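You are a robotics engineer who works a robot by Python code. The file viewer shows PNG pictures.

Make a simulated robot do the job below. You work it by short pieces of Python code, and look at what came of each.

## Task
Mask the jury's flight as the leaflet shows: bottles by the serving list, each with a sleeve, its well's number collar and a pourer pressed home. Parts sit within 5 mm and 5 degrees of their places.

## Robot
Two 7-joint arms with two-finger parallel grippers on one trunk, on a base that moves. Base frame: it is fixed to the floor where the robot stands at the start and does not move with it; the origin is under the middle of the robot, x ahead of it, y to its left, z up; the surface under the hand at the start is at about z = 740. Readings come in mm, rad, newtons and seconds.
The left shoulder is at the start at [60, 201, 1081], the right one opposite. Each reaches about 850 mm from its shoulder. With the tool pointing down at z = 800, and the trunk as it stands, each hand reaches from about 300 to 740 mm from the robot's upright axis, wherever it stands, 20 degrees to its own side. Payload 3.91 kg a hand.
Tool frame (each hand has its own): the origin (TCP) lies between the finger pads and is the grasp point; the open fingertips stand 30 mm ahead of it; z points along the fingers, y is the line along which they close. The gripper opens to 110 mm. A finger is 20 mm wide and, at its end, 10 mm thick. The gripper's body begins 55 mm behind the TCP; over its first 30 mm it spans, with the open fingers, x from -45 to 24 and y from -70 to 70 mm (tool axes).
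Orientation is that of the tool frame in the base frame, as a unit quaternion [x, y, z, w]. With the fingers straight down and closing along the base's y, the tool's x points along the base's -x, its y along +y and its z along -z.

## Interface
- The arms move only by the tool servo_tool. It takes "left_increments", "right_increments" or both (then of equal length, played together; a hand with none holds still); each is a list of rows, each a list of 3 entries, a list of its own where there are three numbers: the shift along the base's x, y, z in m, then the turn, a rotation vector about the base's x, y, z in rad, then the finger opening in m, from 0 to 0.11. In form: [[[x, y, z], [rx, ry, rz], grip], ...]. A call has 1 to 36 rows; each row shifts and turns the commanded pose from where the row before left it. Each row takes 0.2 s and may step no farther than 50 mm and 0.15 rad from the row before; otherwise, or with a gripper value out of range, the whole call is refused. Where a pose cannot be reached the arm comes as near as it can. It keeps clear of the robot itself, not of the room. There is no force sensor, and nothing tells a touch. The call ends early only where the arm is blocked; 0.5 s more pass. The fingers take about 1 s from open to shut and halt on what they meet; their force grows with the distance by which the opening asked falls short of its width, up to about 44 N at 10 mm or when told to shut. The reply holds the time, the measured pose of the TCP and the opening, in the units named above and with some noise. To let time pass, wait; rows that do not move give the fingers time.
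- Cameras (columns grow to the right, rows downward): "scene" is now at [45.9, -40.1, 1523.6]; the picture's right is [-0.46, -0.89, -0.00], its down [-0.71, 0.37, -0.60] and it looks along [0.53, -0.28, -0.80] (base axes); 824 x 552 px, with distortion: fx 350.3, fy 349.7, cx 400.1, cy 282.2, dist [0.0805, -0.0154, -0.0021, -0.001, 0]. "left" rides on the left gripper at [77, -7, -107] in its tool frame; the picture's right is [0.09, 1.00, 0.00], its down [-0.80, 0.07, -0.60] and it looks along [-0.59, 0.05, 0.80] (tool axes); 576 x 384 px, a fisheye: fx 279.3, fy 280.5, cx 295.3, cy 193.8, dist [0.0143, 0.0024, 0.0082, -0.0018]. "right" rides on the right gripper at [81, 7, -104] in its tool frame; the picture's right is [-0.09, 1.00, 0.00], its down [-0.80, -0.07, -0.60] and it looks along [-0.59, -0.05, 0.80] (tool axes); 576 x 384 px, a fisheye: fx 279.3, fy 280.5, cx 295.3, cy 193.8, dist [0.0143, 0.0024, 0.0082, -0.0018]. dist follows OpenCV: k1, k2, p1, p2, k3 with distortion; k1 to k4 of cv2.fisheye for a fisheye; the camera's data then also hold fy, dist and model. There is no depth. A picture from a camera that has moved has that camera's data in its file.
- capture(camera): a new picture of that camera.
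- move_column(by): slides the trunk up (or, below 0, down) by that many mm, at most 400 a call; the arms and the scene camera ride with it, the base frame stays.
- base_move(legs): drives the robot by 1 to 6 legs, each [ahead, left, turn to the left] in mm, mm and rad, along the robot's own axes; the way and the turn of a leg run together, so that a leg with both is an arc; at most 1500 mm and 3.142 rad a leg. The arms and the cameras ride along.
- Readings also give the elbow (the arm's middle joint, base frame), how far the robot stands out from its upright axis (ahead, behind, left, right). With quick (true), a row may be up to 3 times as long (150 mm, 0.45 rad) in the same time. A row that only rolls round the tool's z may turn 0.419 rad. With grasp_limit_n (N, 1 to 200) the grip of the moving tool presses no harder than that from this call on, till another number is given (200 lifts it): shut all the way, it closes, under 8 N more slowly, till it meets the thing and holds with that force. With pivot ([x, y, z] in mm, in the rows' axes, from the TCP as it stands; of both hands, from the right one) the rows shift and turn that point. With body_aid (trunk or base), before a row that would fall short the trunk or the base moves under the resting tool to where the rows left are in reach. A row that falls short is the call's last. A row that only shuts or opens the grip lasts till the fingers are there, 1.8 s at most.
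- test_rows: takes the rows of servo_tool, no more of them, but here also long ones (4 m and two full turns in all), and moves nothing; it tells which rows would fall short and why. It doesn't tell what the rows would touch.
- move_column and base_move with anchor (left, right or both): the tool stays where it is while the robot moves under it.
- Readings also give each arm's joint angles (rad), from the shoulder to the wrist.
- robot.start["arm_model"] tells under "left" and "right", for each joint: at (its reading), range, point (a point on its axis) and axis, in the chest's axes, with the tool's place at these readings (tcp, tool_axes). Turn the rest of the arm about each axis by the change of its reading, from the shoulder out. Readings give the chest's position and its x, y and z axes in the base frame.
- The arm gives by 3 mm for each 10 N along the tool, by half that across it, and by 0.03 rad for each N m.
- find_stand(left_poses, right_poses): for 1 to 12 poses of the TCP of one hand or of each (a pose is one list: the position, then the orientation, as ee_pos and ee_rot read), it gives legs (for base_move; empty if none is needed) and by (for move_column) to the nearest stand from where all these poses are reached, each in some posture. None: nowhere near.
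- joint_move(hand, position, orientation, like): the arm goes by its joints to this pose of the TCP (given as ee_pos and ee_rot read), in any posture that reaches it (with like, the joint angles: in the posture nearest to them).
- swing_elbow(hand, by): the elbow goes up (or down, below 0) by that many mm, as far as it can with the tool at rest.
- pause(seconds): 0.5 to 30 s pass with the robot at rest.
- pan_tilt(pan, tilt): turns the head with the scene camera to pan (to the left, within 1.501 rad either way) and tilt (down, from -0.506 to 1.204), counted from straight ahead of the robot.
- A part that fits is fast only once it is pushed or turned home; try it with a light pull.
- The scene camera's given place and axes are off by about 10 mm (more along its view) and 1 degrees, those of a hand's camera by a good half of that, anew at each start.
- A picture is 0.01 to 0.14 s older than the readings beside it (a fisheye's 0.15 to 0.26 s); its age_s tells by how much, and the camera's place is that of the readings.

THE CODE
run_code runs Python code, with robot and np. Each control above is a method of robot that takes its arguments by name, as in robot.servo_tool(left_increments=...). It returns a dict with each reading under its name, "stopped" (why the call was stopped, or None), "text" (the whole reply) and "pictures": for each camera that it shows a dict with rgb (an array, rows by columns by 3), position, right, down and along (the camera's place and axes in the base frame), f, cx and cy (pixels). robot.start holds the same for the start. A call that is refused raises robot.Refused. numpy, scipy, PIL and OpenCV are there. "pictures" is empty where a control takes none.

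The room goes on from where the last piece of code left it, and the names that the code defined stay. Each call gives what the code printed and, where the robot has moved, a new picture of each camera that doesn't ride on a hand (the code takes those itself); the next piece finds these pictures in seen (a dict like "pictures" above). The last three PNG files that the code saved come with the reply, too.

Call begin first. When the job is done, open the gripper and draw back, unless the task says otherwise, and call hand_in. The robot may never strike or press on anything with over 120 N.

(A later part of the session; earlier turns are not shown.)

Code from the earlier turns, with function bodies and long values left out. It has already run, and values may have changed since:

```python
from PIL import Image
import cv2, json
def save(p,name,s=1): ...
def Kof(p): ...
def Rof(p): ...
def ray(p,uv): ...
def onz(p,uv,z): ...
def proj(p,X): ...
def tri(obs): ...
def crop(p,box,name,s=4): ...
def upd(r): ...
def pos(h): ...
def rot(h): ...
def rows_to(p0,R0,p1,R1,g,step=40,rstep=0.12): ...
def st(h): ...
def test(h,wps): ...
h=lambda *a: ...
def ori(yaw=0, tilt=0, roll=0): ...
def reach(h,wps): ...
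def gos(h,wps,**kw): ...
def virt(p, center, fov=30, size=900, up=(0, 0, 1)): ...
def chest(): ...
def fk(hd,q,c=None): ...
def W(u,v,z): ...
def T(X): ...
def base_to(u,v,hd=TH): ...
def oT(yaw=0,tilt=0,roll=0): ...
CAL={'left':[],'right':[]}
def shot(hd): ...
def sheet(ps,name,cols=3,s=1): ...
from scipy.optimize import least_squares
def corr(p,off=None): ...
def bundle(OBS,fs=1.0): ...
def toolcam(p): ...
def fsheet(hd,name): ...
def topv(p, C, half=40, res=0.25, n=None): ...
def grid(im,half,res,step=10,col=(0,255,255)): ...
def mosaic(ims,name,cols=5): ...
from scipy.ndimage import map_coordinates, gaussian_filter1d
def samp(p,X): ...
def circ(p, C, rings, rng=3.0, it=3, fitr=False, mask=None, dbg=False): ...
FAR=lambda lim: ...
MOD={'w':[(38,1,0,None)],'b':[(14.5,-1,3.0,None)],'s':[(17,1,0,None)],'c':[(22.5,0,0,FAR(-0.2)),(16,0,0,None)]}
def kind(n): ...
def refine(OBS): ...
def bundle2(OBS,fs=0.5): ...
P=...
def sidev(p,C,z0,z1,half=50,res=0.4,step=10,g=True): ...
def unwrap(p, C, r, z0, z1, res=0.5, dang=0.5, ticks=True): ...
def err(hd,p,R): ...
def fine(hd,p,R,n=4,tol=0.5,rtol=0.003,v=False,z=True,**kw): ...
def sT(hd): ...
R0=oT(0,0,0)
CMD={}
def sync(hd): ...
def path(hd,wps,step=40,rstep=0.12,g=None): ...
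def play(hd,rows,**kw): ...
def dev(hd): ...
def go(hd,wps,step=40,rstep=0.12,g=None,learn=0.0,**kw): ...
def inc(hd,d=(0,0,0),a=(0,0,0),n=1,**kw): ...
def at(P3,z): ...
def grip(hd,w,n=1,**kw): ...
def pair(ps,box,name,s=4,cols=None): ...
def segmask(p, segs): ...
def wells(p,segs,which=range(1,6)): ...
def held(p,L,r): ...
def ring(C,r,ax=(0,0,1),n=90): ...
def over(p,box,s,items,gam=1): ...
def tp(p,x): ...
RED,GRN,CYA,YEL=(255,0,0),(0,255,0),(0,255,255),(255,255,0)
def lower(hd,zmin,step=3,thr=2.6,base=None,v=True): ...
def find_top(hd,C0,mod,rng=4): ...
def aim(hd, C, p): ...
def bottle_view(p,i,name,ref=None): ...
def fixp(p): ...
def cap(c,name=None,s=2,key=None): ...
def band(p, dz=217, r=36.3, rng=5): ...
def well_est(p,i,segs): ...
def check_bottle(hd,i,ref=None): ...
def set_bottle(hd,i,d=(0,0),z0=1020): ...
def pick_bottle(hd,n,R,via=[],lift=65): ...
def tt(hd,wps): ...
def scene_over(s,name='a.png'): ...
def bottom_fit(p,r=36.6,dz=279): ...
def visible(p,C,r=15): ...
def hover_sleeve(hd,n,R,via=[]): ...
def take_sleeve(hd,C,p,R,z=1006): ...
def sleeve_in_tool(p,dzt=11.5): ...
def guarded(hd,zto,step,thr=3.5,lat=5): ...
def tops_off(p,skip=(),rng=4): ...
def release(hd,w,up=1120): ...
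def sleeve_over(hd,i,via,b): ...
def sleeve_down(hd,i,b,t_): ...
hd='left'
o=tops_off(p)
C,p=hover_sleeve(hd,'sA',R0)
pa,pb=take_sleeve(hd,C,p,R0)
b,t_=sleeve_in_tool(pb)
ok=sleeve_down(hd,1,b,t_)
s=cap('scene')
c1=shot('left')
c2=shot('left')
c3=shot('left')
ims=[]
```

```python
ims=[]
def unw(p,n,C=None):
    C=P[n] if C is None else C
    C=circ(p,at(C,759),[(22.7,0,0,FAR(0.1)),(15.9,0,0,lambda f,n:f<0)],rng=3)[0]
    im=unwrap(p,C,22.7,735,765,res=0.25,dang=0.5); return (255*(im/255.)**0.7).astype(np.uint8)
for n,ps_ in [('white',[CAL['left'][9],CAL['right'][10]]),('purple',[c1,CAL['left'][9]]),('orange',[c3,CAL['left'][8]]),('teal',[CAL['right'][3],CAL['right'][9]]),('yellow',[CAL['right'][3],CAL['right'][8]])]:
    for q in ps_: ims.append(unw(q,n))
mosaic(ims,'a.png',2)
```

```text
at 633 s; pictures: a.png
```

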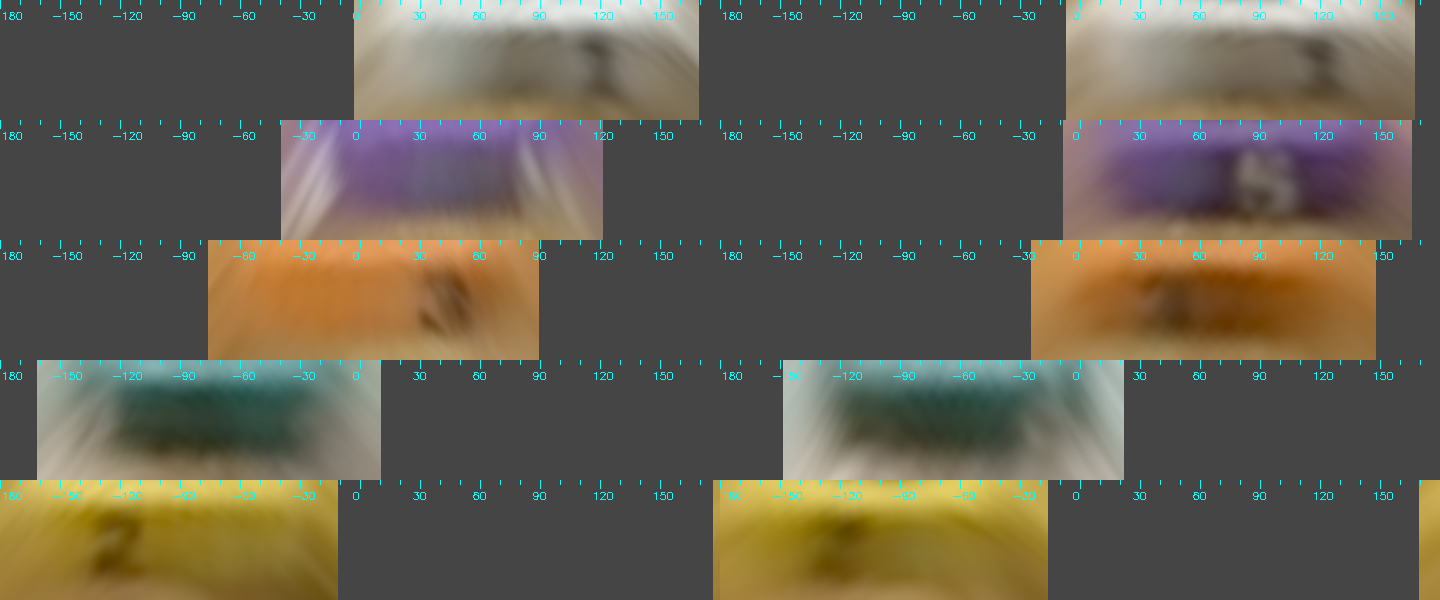

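```python
MOD['c']=[(22.7,0,0,FAR(0.1)),(15.9,0,0,lambda f,n:f<0.3)]
ZC=759
def pick_collar(hd,n,R,via=[],zg=773,w0=68):
    C0=at(P[n],ZC)
    gos(hd,via+[(at(C0,900),R)],g=w0/1000,learn=0.3); gos(hd,[(at(C0,835),R)],step=22,learn=0.3)
    p=shot(hd); C,e,ni,_=circ(p,C0,MOD['c'],rng=4,mask=segmask(p,[])); print(T(C),'shift',T(C-C0)[:2],round(e,2),ni); assert ni>30
    t=aim(hd,C,p); gos(hd,[(at(t,797),R)],step=15)
    p=shot(hd); C2,e,ni,_=circ(p,C,MOD['c'],rng=3,mask=segmask(p,[])); print(' second look',T(C2-p['tcp'])[:2],round(e,2),ni)
    if ni>30: t=t+0.6*np.r_[(C2-p['tcp'])[:2],0]
    gos(hd,[(at(t,zg),R)],step=8); print(dev(hd))
    grip(hd,52); w=grip(hd,0); print('width',w); assert 42<w<48
    inc(hd,(0,0,10),n=2); inc(hd,(0,0,50),n=2); return shot(hd)
def collar_in_tool(p,dz0=14):
    best=None; out=[]
    for dz in np.arange(dz0-5,dz0+5.1,1):
        C,e,ni,dr=circ(p,tp(p,[-(dz-dz0)*0.62,0,dz]),[(22.7,0,0,FAR(0.45)),(15.9,0,0,None)],rng=2.5,fitr=True)
        out.append(np.r_[p['R'].inv().apply(C-p['tcp']),dr,e,ni])
    return np.array(out)
hd='left'
pb=pick_collar(hd,'white',oT(0),via=[(W(440,160,950),oT(0))]); sT(hd)
print(np.round(collar_in_tool(pb),2).tolist())
pair([pb],(200,70,380,240),'a.png',6)
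```

```text
[422.9 152.5 759. ] shift [ 0.  -1.4] 0.16 76
 second look [1.5 0.3] 0.08 77
(array([ 0.6,  2.6, -0.7]), array([-2. , -0.2, -4.4]))
width 43.5
left uvz [425.3 153.3 833.2] z [-0.004, 0.002, -1.0] x [-1.0, 0.004, 0.004] w 43.5 q [0.143, 0.801, -0.457, 2.34, -0.079, -0.101, -0.37] elb [ 455.4  163.3 1353. ] chest 1140.6
[[2.35, -2.07, 9.0, -0.49, 0.1, 86.0], [1.77, -2.05, 10.0, -0.35, 0.1, 88.0], [1.16, -2.03, 11.0, -0.21, 0.11, 92.0], [0.54, -2.0, 12.0, -0.07, 0.08, 91.0], [-0.07, -1.97, 13.0, 0.07, 0.09, 95.0], [-0.69, -1.94, 14.0, 0.22, 0.08, 95.0], [-1.31, -1.92, 15.0, 0.37, 0.08, 95.0], [-1.92, -1.9, 16.0, 0.52, 0.07, 95.0], [-2.54, -1.87, 17.0, 0.66, 0.07, 95.0], [-3.16, -1.85, 18.0, 0.81, 0.08, 96.0], [-3.79, -1.83, 19.0, 0.96, 0.08, 96.0]]
at 644 s; pictures: scene, a.png
```

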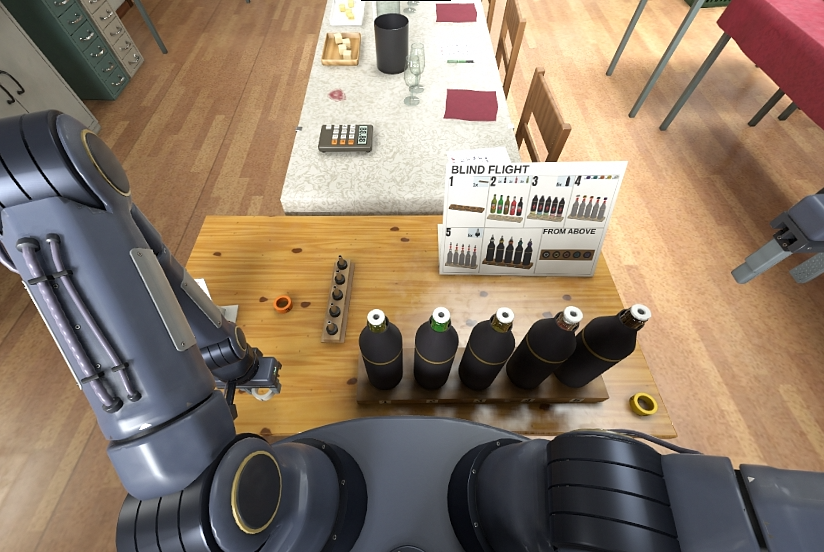

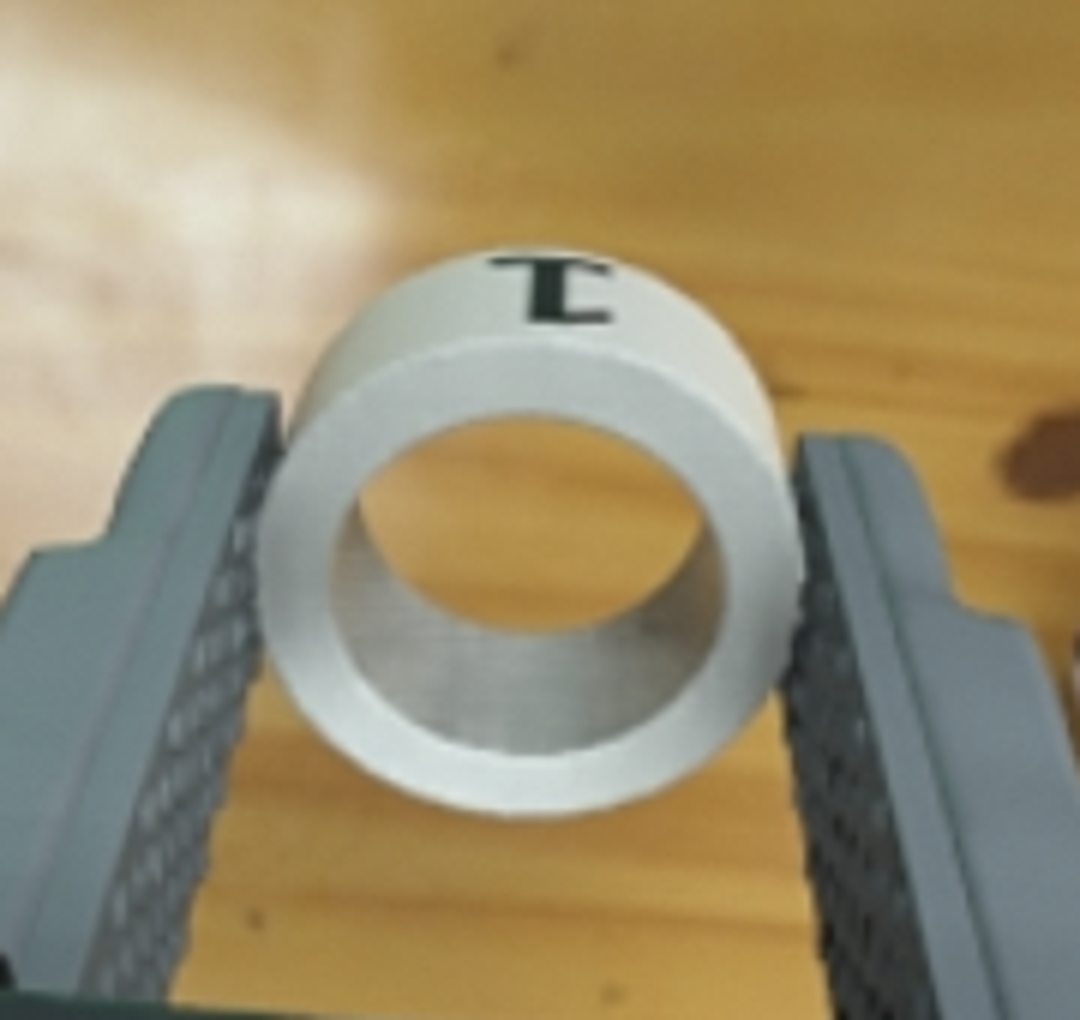

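```python
def fitm(p,model,x0,rng=5,it=4,mask=None,prior=None,ret=False):
    # model(x) -> list of (points Nx3, polarity); edges are sought along the picture normals (pixels)
    q=corr(p); x=np.array(x0,float); im=cv2.GaussianBlur(p['rgb'].astype(np.float32),(0,0),0.6)
    for k in range(it):
        E=[]
        for m,(X,Xo,pol) in enumerate(model(x)):
            uv=proj(q,X); tg=np.gradient(uv,axis=0); n=np.c_[tg[:,1],-tg[:,0]]; n/=np.linalg.norm(n,axis=1,keepdims=True)
            n*=np.sign(((proj(q,Xo)-uv)*n).sum(1))[:,None]
            t=np.arange(-rng-1,rng+1.01,0.1); pts=uv[:,None]+n[:,None]*t[None,:,None]
            I=np.stack([map_coordinates(im[...,c],[pts[...,1],pts[...,0]],order=1,cval=np.nan) for c in range(3)],-1)
            g=gaussian_filter1d(I,4,axis=1,order=1,mode='nearest'); s=np.linalg.norm(g,axis=2) if pol==0 else pol*g.sum(2)/1.7
            s=s[:,10:-10]; tt=t[10:-10]
            for i in range(len(uv)):
                if np.isnan(s[i]).any(): continue
                j=np.argmax(s[i])
                if j in(0,len(tt)-1) or s[i,j]<0.25: continue
                e=uv[i]+n[i]*tt[j]
                if mask is None or mask(e): E.append((m,i,e,n[i],min(1,np.sqrt(s[i,j]/1.5))))
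        if len(E)<6: return x,99,0
        M=np.array([e[0] for e in E]);Ii=np.array([e[1] for e in E]);EP=np.array([e[2] for e in E]);N=np.array([e[3] for e in E]);Wt=np.array([e[4] for e in E])
        def res(x):
            out=np.zeros(len(E))
            for m,(X,Xo,pol) in enumerate(model(x)):
                k_=M==m
                if k_.any(): out[k_]=((proj(q,X)[Ii[k_]]-EP[k_])*N[k_]).sum(1)
            return np.r_[out*Wt,(x-x0)*(np.array(prior) if prior is not None else 1e-3)]
        s=least_squares(res,x,loss='cauchy',f_scale=0.4); x=s.x; rng=max(rng*0.65,1.5)
    e=np.abs(s.fun[:len(E)]); return x,round(float(np.median(e)),2),int((e<0.6).sum())
def arc(p,c,r,a0,a1,pol,step=4):
    # circle about the tool's z; angle 0 = toward the camera (+x)
    a=np.radians(np.arange(a0,a1+.1,step)); n=np.c_[np.cos(a),np.sin(a),0*a]
    return p['tcp']+p['R'].apply(np.array(c)+r*n),p['tcp']+p['R'].apply(np.array(c)+(r+.5)*n),pol
def collar_model(p,h_,ri,ro):
    return lambda x:[arc(p,x[:3],ri,-55,55,0),arc(p,x[:3],ri,100,260,0),arc(p,x[:3],ro,130,230,0),arc(p,[x[0],x[1],x[2]+h_],ro,-50,50,0),arc(p,[x[0],x[1],x[2]+h_],ri,125,235,0)]
x,e,ni=fitm(pb,lambda x:collar_model(pb,x[3],x[4],x[5])(x),[-0.1,-2,13,19,15.9,22.7],prior=[1e-3,1e-3,0.01,1e-3,1e-3,10]); print(np.round(x,2).tolist(),e,ni)
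gos(hd,[(W(440,150,1000),R0),(W(480,100,1130),R0),(at(P['t1']+W(45,0,0),1125),R0),(at(P['t1']+W(45,0,0),1103),R0)],step=30,learn=0.3)
p=shot(hd); save(p,'a.png',2); print(dev(hd))
def cap_model(p,r=14.05,hw=3.1,far=(95,265),near=(-75,75)):
    return lambda x:[arc(p,x[:3],r,*far,-1)]+([arc(p,[x[0],x[1],x[2]+hw],r,*near,-1)] if near else [])
c0=p['R'].inv().apply(P['t1']-p['tcp']); print(c0)
print(fitm(p,cap_model(p),c0,rng=7),fitm(p,cap_model(p),c0,rng=7,prior=[1e-3,1e-3,50]))
```

```text
[-0.91, -1.93, 14.19, 19.72, 16.2, 22.7] 0.11 143
(array([-0.9,  0.9, -1.6]), array([ 1.1,  2.9, -3.1]))
[42.9 -3.  42.6]
(array([43.5, -1.4, 43.9]), 0.18, 78) (array([43.7, -1.4, 42.6]), 0.23, 72)
at 648 s; pictures: scene, a.png
```

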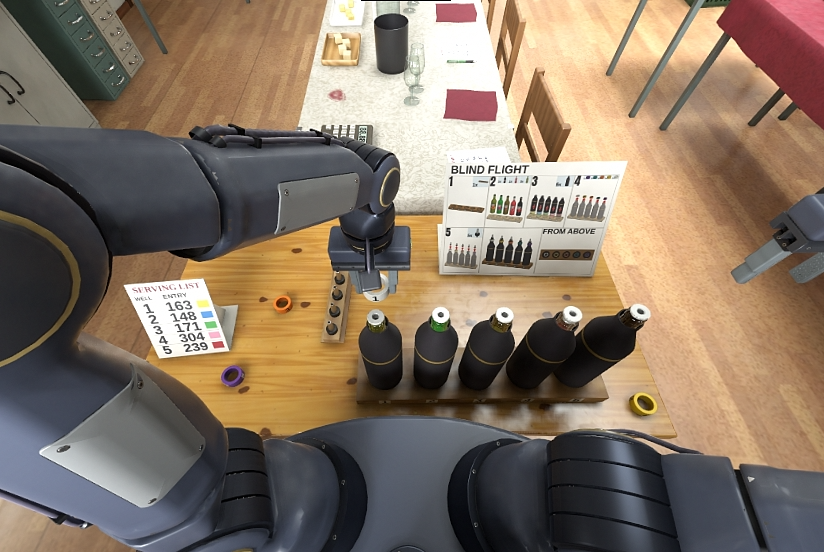

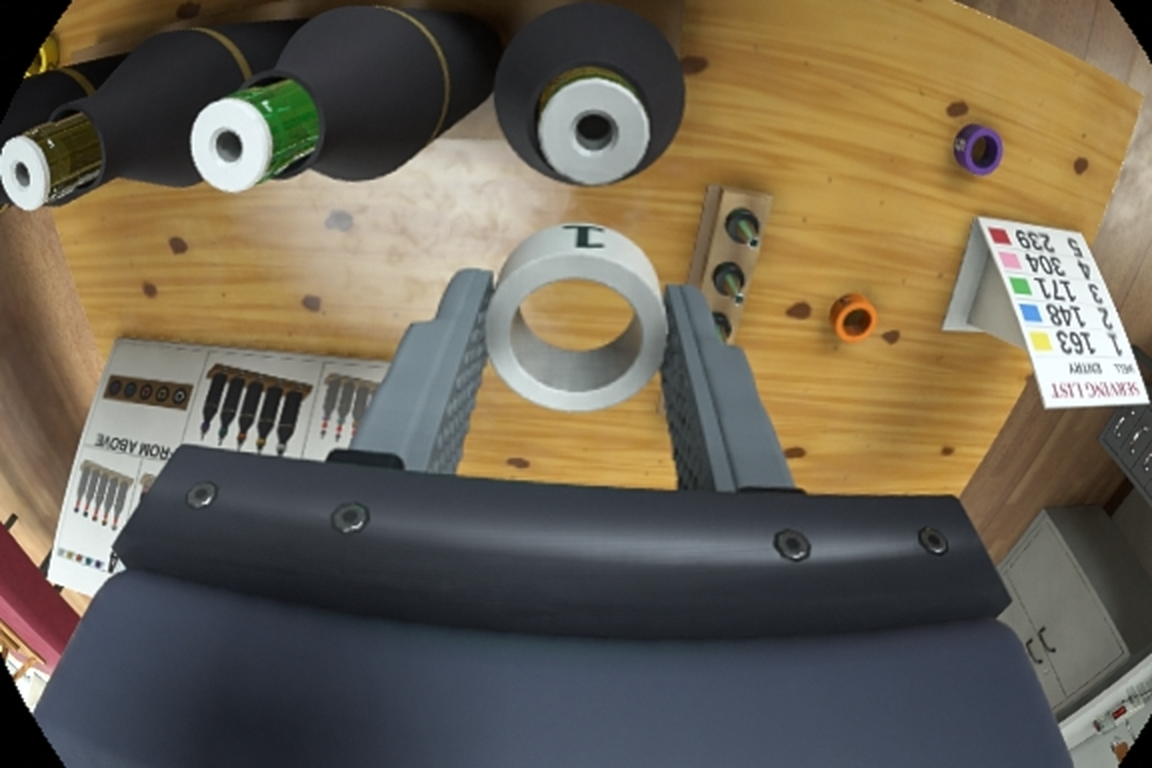

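```python
def tmove(hd,p,d,dz=0,step=15):
    # shift by d (tool x, y of picture p) and dz
    w=p['R'].apply([d[0],d[1],0]); w[2]=dz
    go(hd,[(CMD[hd][0]+w,None)],step=step)
col=np.array([-0.6,-1.95,13.7])
tmove(hd,p,[44.1,0.55]); inc(hd,(0,0,-5))
p=shot(hd); print(dev(hd))
def ring_view(p,col,cp,name='a.png'):
    z=p['R'].as_matrix()[:,2]
    Image.fromarray(over(p,(225,80,365,220),8,[(ring(tp(p,col+[0,0,19.8]),16.1,z,60),RED),(ring(tp(p,cp),14.05,z,60),CYA),(ring(tp(p,cp),6.6,z,30),CYA),(ring(tp(p,cp+[0,0,1.6]),5,z,30),GRN)],0.8)).save(name)
ring_view(p,col,np.array([-0.6,-1.95,38.5]))
```

```text
(array([-2.3,  0.2,  0.6]), array([ 3.1,  3.1, -3.1]))
at 650 s; pictures: scene, a.png
```

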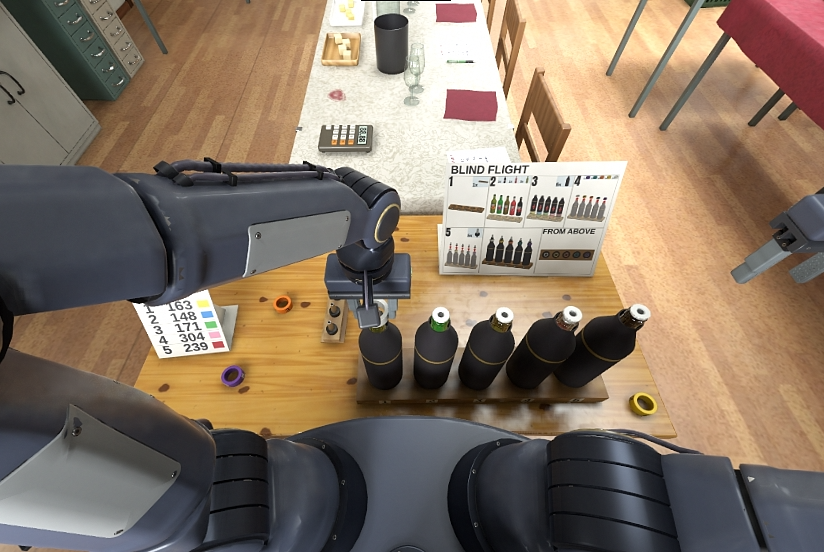

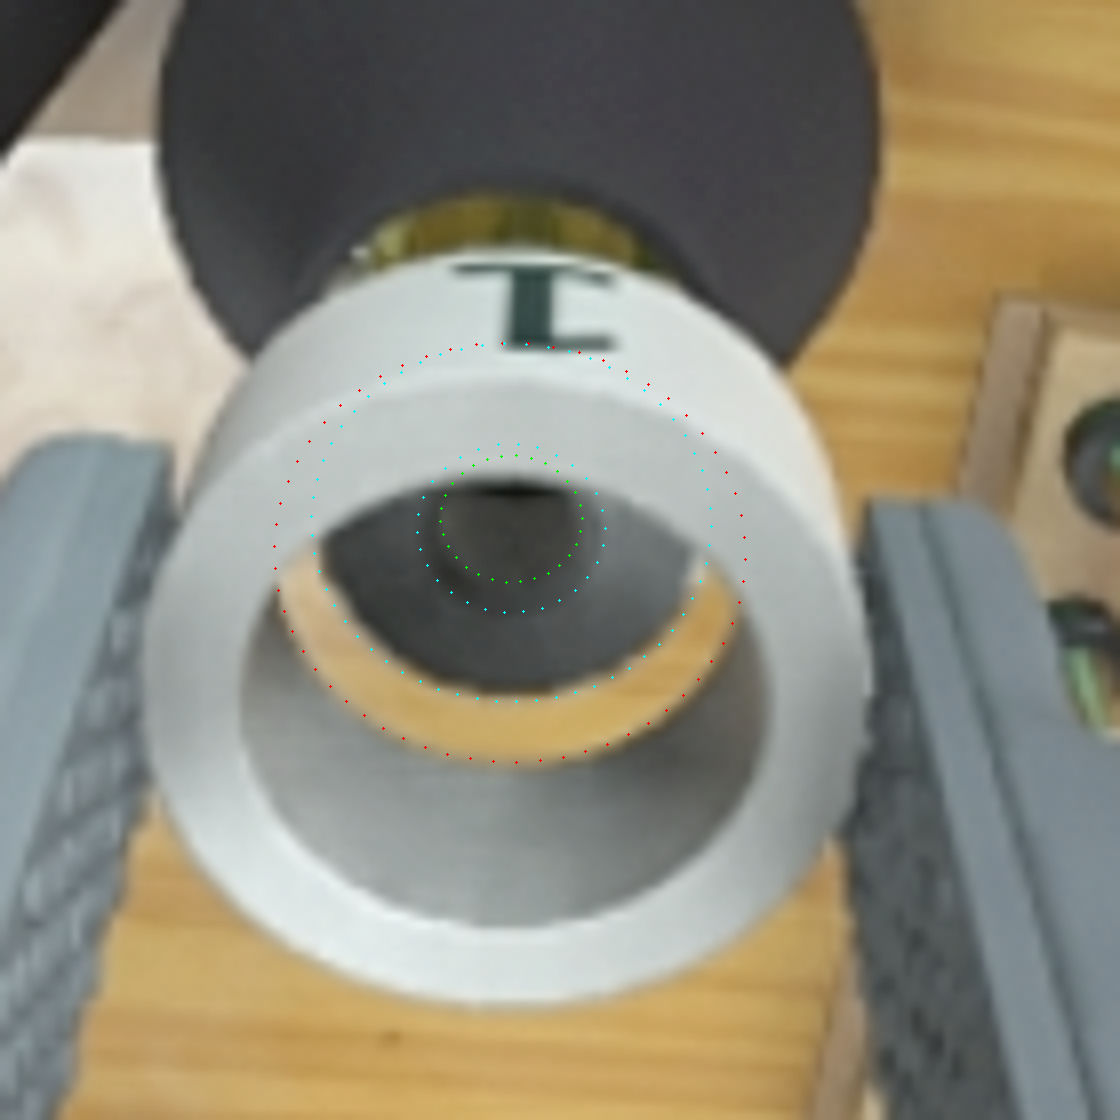

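```python
z0=CMD[hd][0][2]
ok=guarded(hd,z0-6,2,thr=2.5); p1=shot(hd)
if ok: ok=guarded(hd,1070,3,thr=2.8); p2=shot(hd)
if ok: guarded(hd,1052,2,thr=2.3)
p=shot(hd); print(pos(hd)[2]); pair([p1,p2,p],(215,70,375,240),'a.png',4)
```

```text
[(1095, [-1.2, 0.0, 0.3], 3), (1093, [-1.8, -0.1, 0.4], 4), (1091, [-2.1, 0.6, 1.6], 4)]
[(1088, [-2.3, -0.6, 2.4], 2), (1085, [-1.8, -0.7, 5.3], 6)]
HALT
1090.4
at 654 s; pictures: scene, a.png
```

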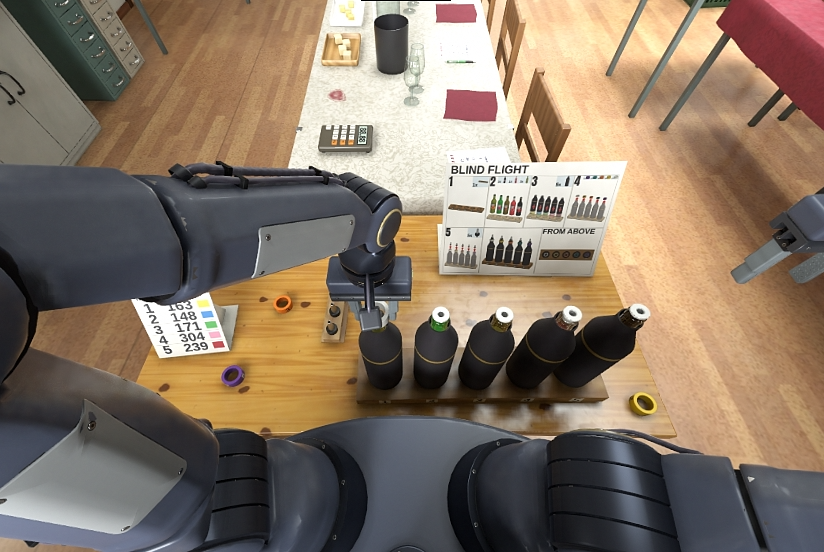

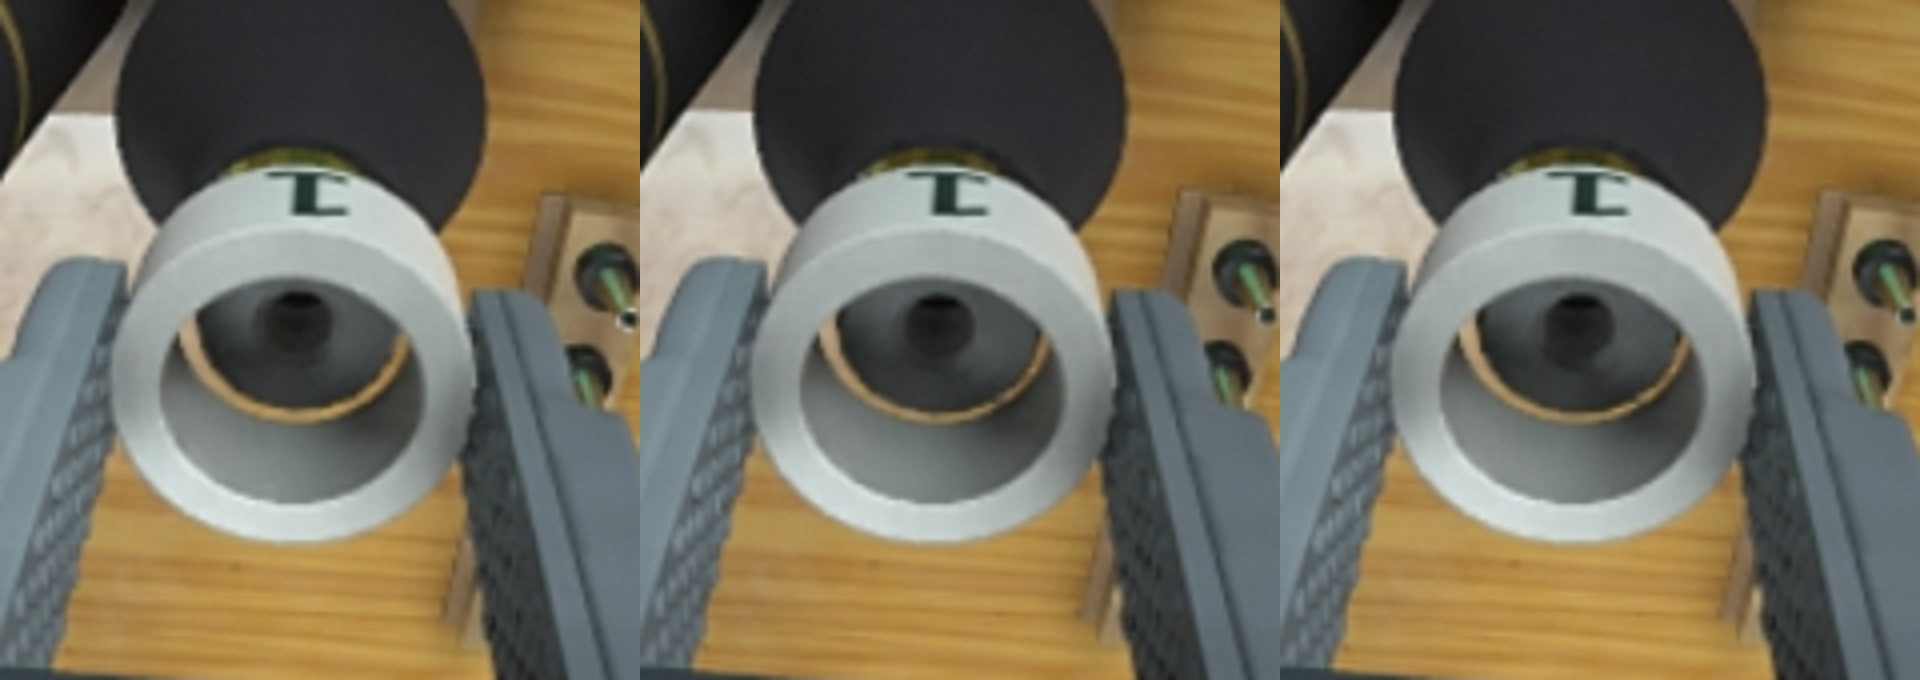

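```python
RI,RO,HC=16.1,22.6,19.8
def col_fit(p,c0):
    x,e,ni=fitm(p,collar_model(p,HC,RI,RO),c0,rng=4); return x,e,ni
def cap_thru(p,c0,z,rng=3):
    x,e,ni=fitm(p,cap_model(p,far=(118,242),near=None),[c0[0],c0[1],z],rng=rng,prior=[1e-3,1e-3,100]); return x,e,ni
col,e,ni=col_fit(pb,col); print(col,e,ni)
for q in(p1,p):
    cp,e,ni=fitm(q,lambda x:[arc(q,x,14.05,118,242,1)],[col[0],col[1]+.5,col[2]+HC],rng=2.5,prior=[1e-3,1e-3,100]); print(np.round(cp-col,2).tolist(),e,ni)
ring_view(p,col,cp)
```

```text
[-0.6 -1.9 13.6] 0.11 143
[-0.14, 0.54, 19.8] 0.1 32
[-0.66, 0.54, 19.8] 0.11 32
at 654 s; pictures: a.png
```

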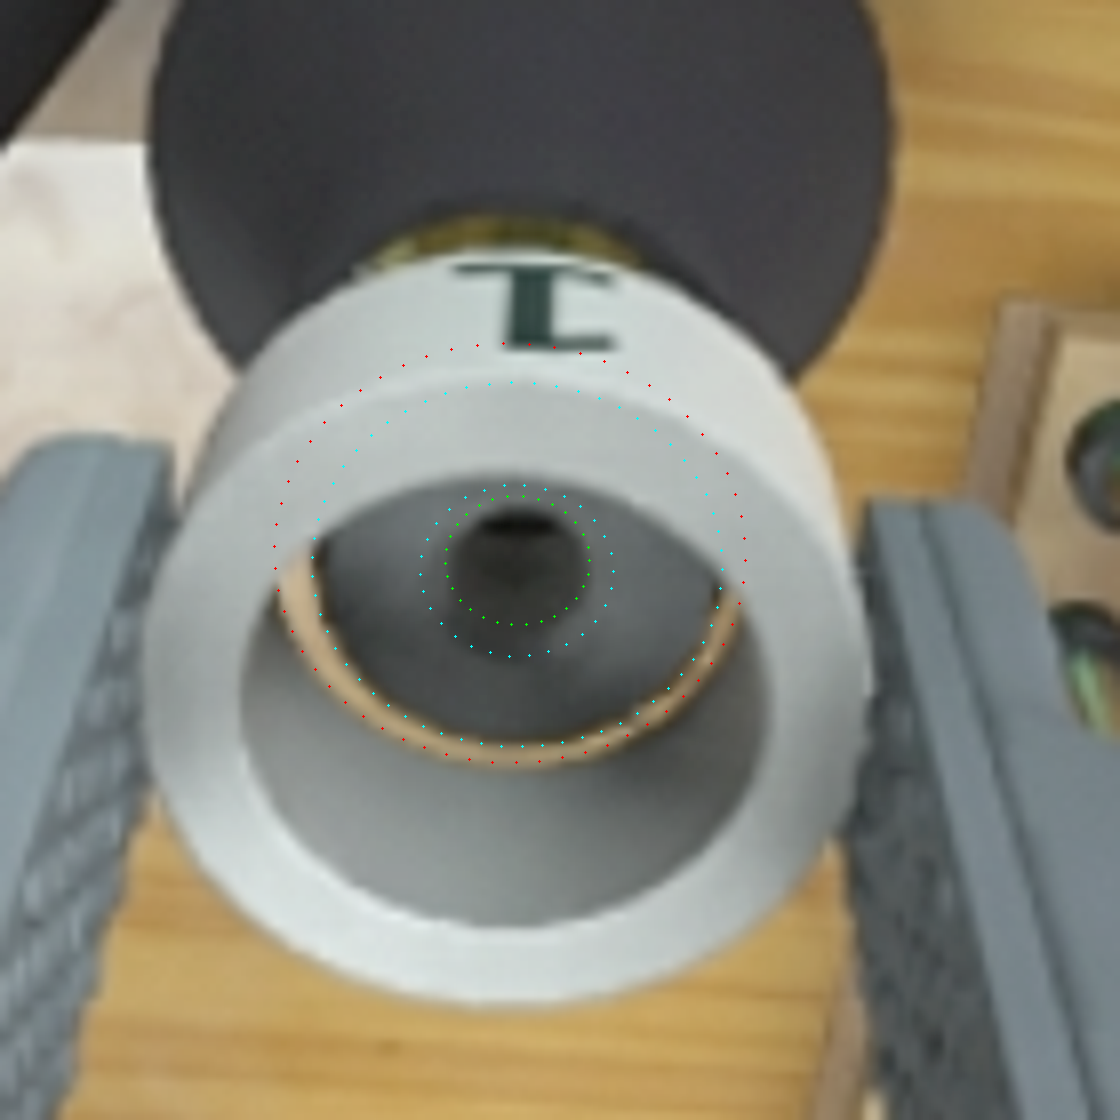

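```python
def look_thru(hd,col,ztop):
    p=shot(hd); z=p['tcp'][2]-ztop
    cp,e,ni=fitm(p,lambda x:[arc(p,x,13.95,122,238,0)],[col[0],col[1],z],rng=2.2,prior=[1e-3,1e-3,100])
    return cp-col-[0,0,HC],p,e,ni
inc(hd,(0,0,7.5))
for k in range(6):
    d,p,e,ni=look_thru(hd,col,1057.0); print(np.round(d,2).tolist(),e,ni,dev(hd)[0])
    if np.hypot(d[0],d[1])<0.35: break
    tmove(hd,p,d[:2]*0.9)
ring_view(p,col,col+[0,0,HC]+d)
```

```text
[-0.47, 1.09, 1.8] 0.15 30 [-2.1 -0.6 -0.6]
[0.65, 0.25, 1.5] 0.1 30 [-1.  -1.2 -1. ]
[0.58, 0.26, 1.48] 0.1 30 [-0.5 -1.4 -1. ]
[-1.28, -0.68, 2.28] 0.09 30 [ 0.7  0.9 -0.1]
[0.86, 0.31, 0.99] 0.09 30 [-1.6 -0.7 -0.1]
[0.86, 0.31, 0.99] 0.1 30 [-0.8 -0.9 -0.1]
at 661 s; pictures: scene, a.png
```

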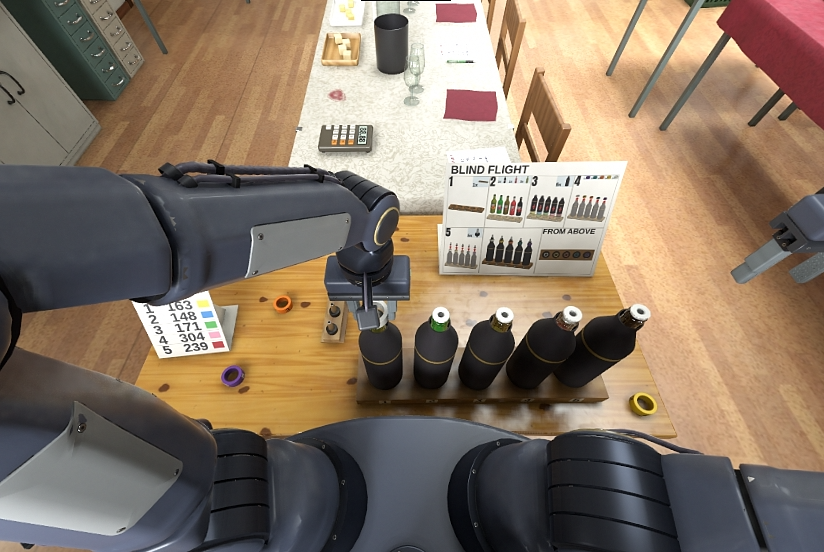

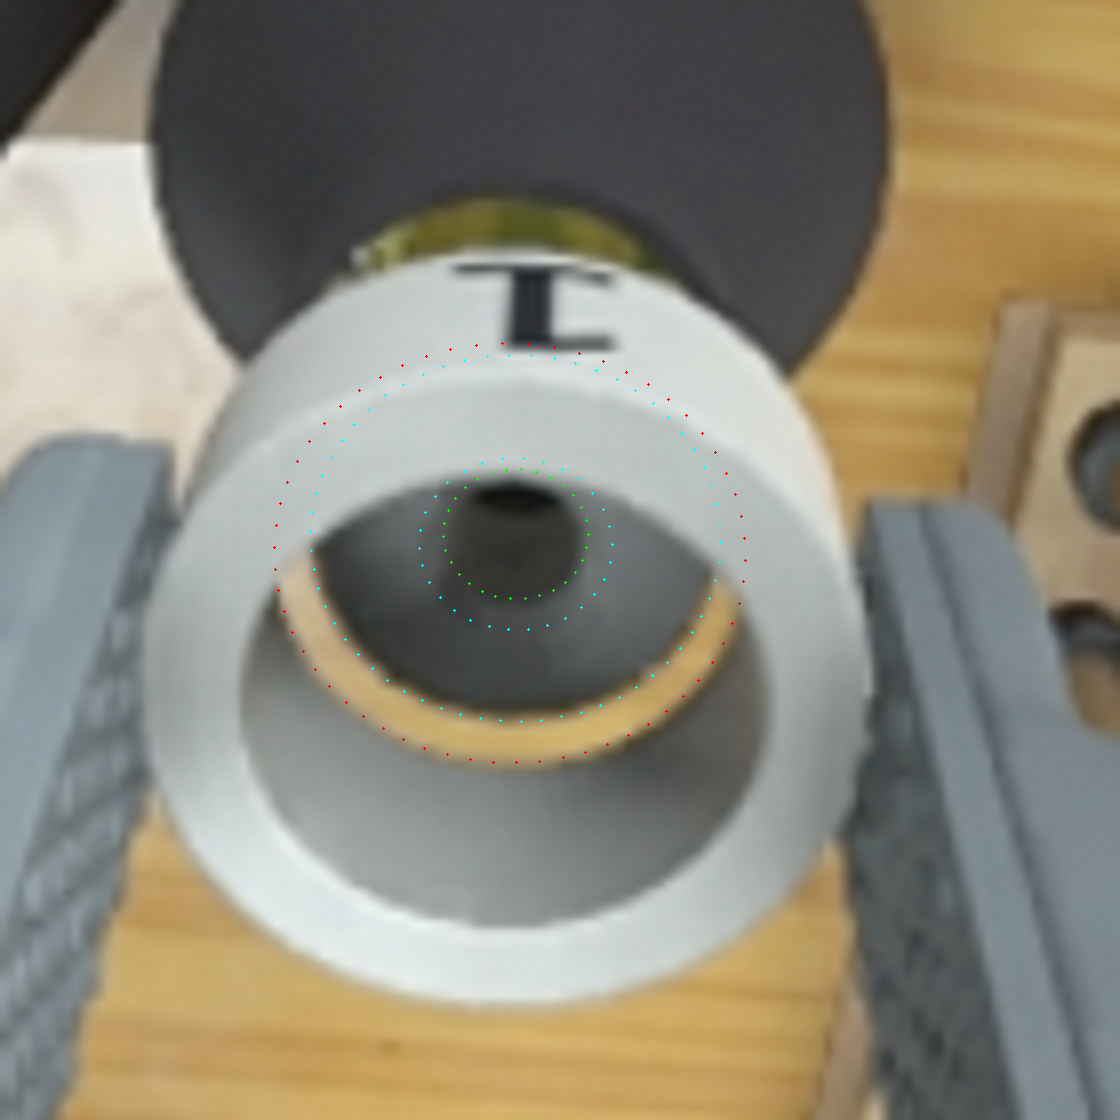

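```python
def hop(hd,w,z,up=6):
    # go up, shift by w, come down to z
    c=CMD[hd][0]+np.array([w[0],w[1],0])
    play(hd,path(hd,[(at(c,z+up),None),(at(c,z+up),None),(at(c,z),None)],step=up/2+.1))
def look_thru(hd,col,zc):
    p=shot(hd); z=CMD[hd][0][2]-zc+col[2]+HC
    cp,e,ni=fitm(p,lambda x:[arc(p,x,13.95,122,238,0)],[col[0],col[1],z],rng=2.2,prior=[1e-3,1e-3,100])
    return cp-col-[0,0,HC],p,e,ni
w=np.zeros(3)
for k in range(6):
    hop(hd,w,1092.5)
    d,p,e,ni=look_thru(hd,col,1090.3); print(np.round(d,2).tolist(),e,ni,dev(hd)[0])
    if np.hypot(d[0],d[1])<0.3 and k>0: break
    w=p['R'].apply([d[0],d[1],0])*0.8
```

```text
[-0.92, 0.11, 2.2] 0.1 30 [ 0.1 -0.6  0.2]
[-0.02, -0.34, 2.2] 0.1 30 [-1.1  0.5 -0.6]
[-1.35, -0.16, 2.2] 0.1 30 [-2.  -0.7 -0.1]
[1.17, 0.21, 2.2] 0.1 30 [-0.5 -0.5  1.1]
[-0.2, 1.13, 2.2] 0.09 30 [-0.5 -1.7  0.5]
[-0.1, -1.44, 2.2] 0.1 30 [-1.1 -0.1  0.5]
at 672 s; pictures: scene
```

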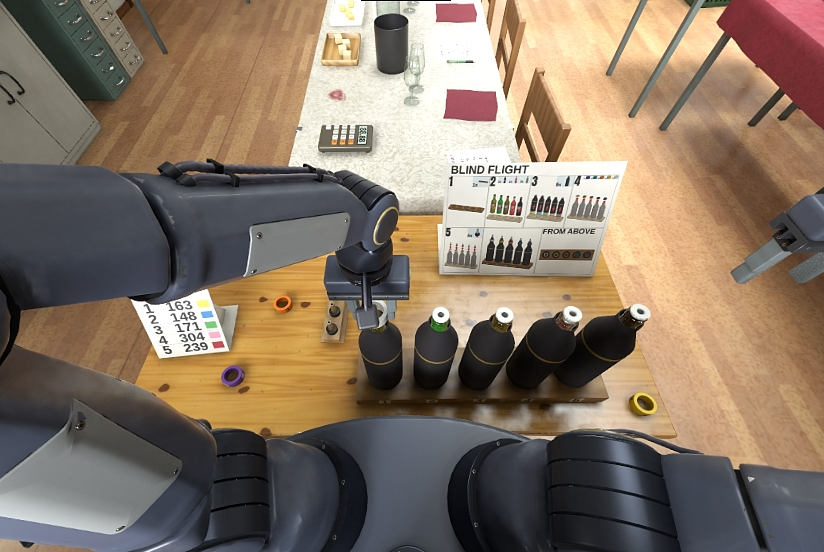

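```python
def try_on(hd,col,zc,tries=8,w=np.zeros(3)):
    for k in range(tries):
        hop(hd,w,zc+2,up=3); w=np.zeros(3)
        inc(hd,(0,0,-6.5),n=2); d=dev(hd)[0]
        if d[2]<2.3:
            inc(hd,(0,0,-3)); d=dev(hd)[0]
            if d[2]<2.8: print('on at try',k,d); return True
        p=shot(hd); cp,e,ni=fitm(p,lambda x:[arc(p,x,13.95,122,238,0)],[col[0],col[1],col[2]+HC],rng=2.2,prior=[1e-3,1e-3,100])
        o=cp-col-[0,0,HC]; print(' stuck',pos(hd)[2],'cap offset',np.round(o,2).tolist(),e,ni)
        w=p['R'].apply([o[0],o[1],0])*0.35
    return False
ok=try_on(hd,col,1090.3,w=p['R'].apply([-0.06,-0.81,0]))
p=shot(hd); pair([p],(215,70,375,240),'a.png',5)
```

```text
on at try 0 [-0.2 -1.5 -1.2]
at 675 s; pictures: scene, a.png
```

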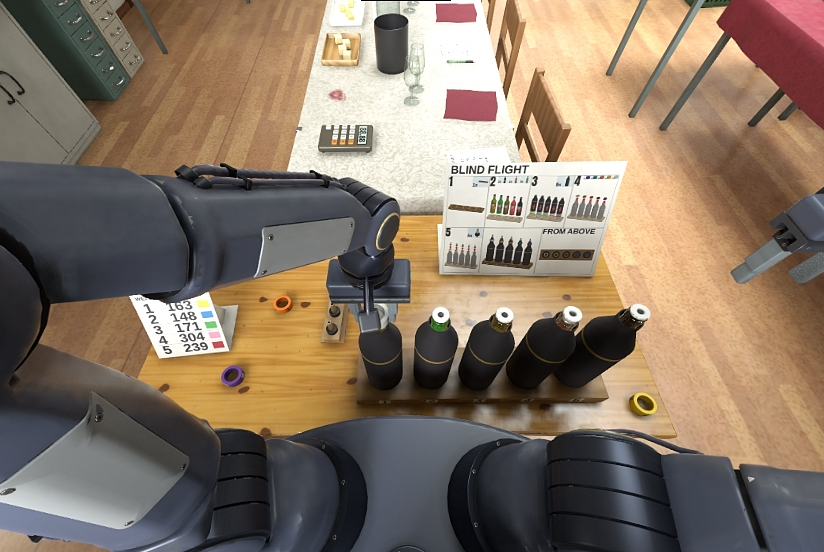

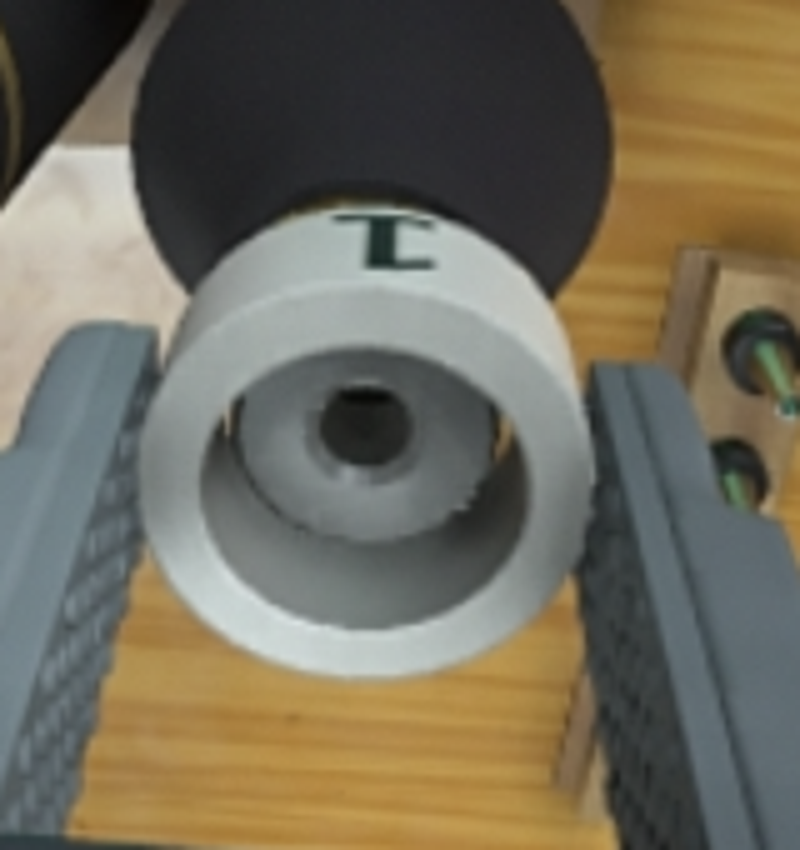

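```python
ok=guarded(hd,1070,4,thr=3)
if ok: guarded(hd,1052,2,thr=2.6)
print(pos(hd)[2]); p1=shot(hd)
if abs(pos(hd)[2]-1062)<3:
    release(hd,44,1115); p=shot(hd); pair([p1,p],(195,40,395,240),'a.png',4)
else: pair([p1],(195,40,395,240),'a.png',4)
```

```text
[(1079, [-0.0, -0.7, 0.5], 3), (1075, [0.1, -1.1, -0.2], 4), (1071, [-0.1, -2.0, 1.1], 4), (1070, [-0.3, -1.4, 0.8], 4)]
[(1068, [-0.2, 1.2, 1.1], 4), (1066, [0.8, -0.8, 0.2], 4), (1064, [0.3, -0.8, 0.5], 4), (1062, [0.9, -1.0, 0.7], 3), (1060, [-1.0, -1.4, 0.0], 2), (1058, [-0.6, -1.5, 1.9], 1), (1056, [-0.7, -1.2, 3.9], 3)]
HALT
1059.9
at 685 s; pictures: scene, a.png
```

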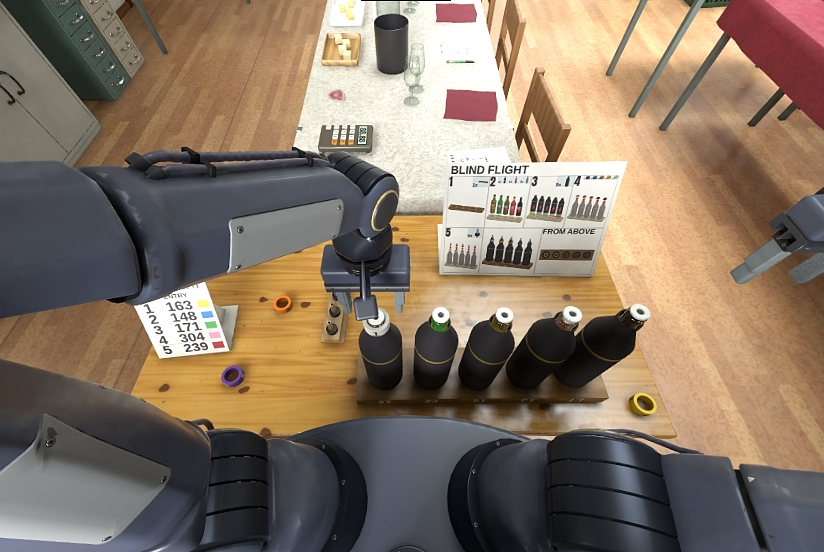

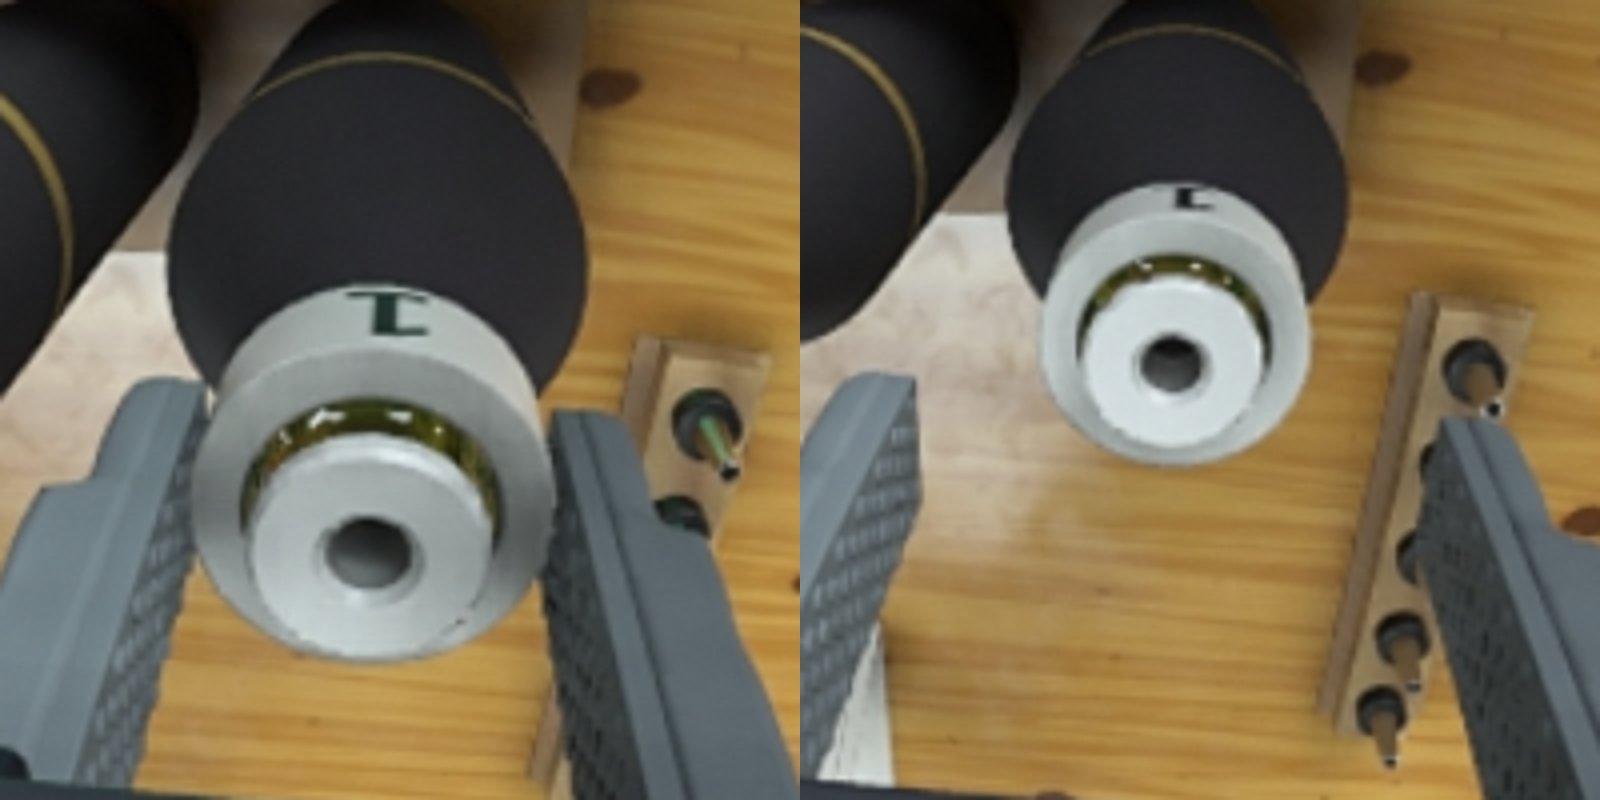

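```python
def num_view(p,col):
    q=toolcam(p); a=np.radians(np.arange(-50,50,0.2)); z=np.arange(0,HC,0.1)
    n=np.c_[np.cos(a),-np.sin(a),0*a]
    X=col+RO*n[None]+z[:,None,None]*np.array([0,0,1.])
    uv=proj(q,X.reshape(-1,3)).reshape(X.shape[:2]+(2,)).astype(np.float32)
    im=cv2.remap(p['rgb'],uv[...,0],uv[...,1],cv2.INTER_CUBIC); im=(255*(im/255.)**0.7).astype(np.uint8)
    for k in range(-50,50,5): cv2.line(im,(int((k+50)*5),0),(int((k+50)*5),25 if k==0 else 8),CYA,1)
    return im
def align_collar(hd,i,pb,via,R=None):
    R=R or oT(1)
    col,e,ni=col_fit(pb,np.array([0,-1,13.7])); col,e,ni=col_fit(pb,col); print('collar',col,e,ni); assert ni>90
    Tt=P['t%d'%i]
    gos(hd,via+[(at(Tt+W(45,0,0),1125),R),(at(Tt+W(45,0,0),1103),R)],step=30,learn=0.3)
    p=shot(hd); c0=p['R'].inv().apply(Tt-p['tcp']); cp,e,ni=fitm(p,cap_model(p),c0,rng=8,prior=[1e-3,1e-3,0.5]); print('cap',cp,'expected',c0,e,ni); assert ni>50
    col2,e,ni=col_fit(p,col); print('collar again',col2,e,ni)
    tmove(hd,p,cp[:2]-col[:2]); zc=1057+col[2]+HC
    print('cap top z',tp(p,cp)[2])
    est=[]; w=np.zeros(3)
    for k in range(3):
        hop(hd,w,zc+2.5); d,p,e,ni=look_thru(hd,col,zc); print(np.round(d,2).tolist(),e,ni,dev(hd)[0])
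        if ni>18: est.append(CMD[hd][0]+p['R'].apply([d[0],d[1],0]))
        w=np.mean(est,0)-CMD[hd][0] if est else np.zeros(3)
    ring_view(p,col,col+[0,0,HC]+d); mosaic([num_view(pb,col)],'b.png',1)
    return col,zc,w
hd='left'
pb=pick_collar(hd,'orange',oT(44),via=[(W(520,-60,1130),R0),(W(650,150,1100),oT(30))])
col,zc,w=align_collar(hd,3,pb,[(W(650,150,1130),oT(30)),(W(560,-200,1130),oT(1))])
```

```text
[666. 177. 759.] shift [1.1 0.5] 0.15 62
 second look [ 1.1 -0.2] 0.08 66
(array([0.3, 0.7, 1.9]), array([-1.8, -0.9, -2. ]))
width 43.7
collar [-1.2 -1.9 15.7] 0.2 140
cap [45.5 -0.5 45.1] expected [45.3  1.1 45.4] 0.19 65
collar again [-1.2 -2.  15.7] 0.12 139
cap top z 1057.6169667718007
[0.06, 0.43, 2.5] 0.1 30 [ 0.3 -0.9  0.2]
[-0.1, -0.65, 2.5] 0.11 30 [-0.1  0.5  0.2]
[-0.25, -0.19, 2.5] 0.2 29 [-0.2 -0.4  0.6]
at 710 s; pictures: scene, a.png, b.png
```

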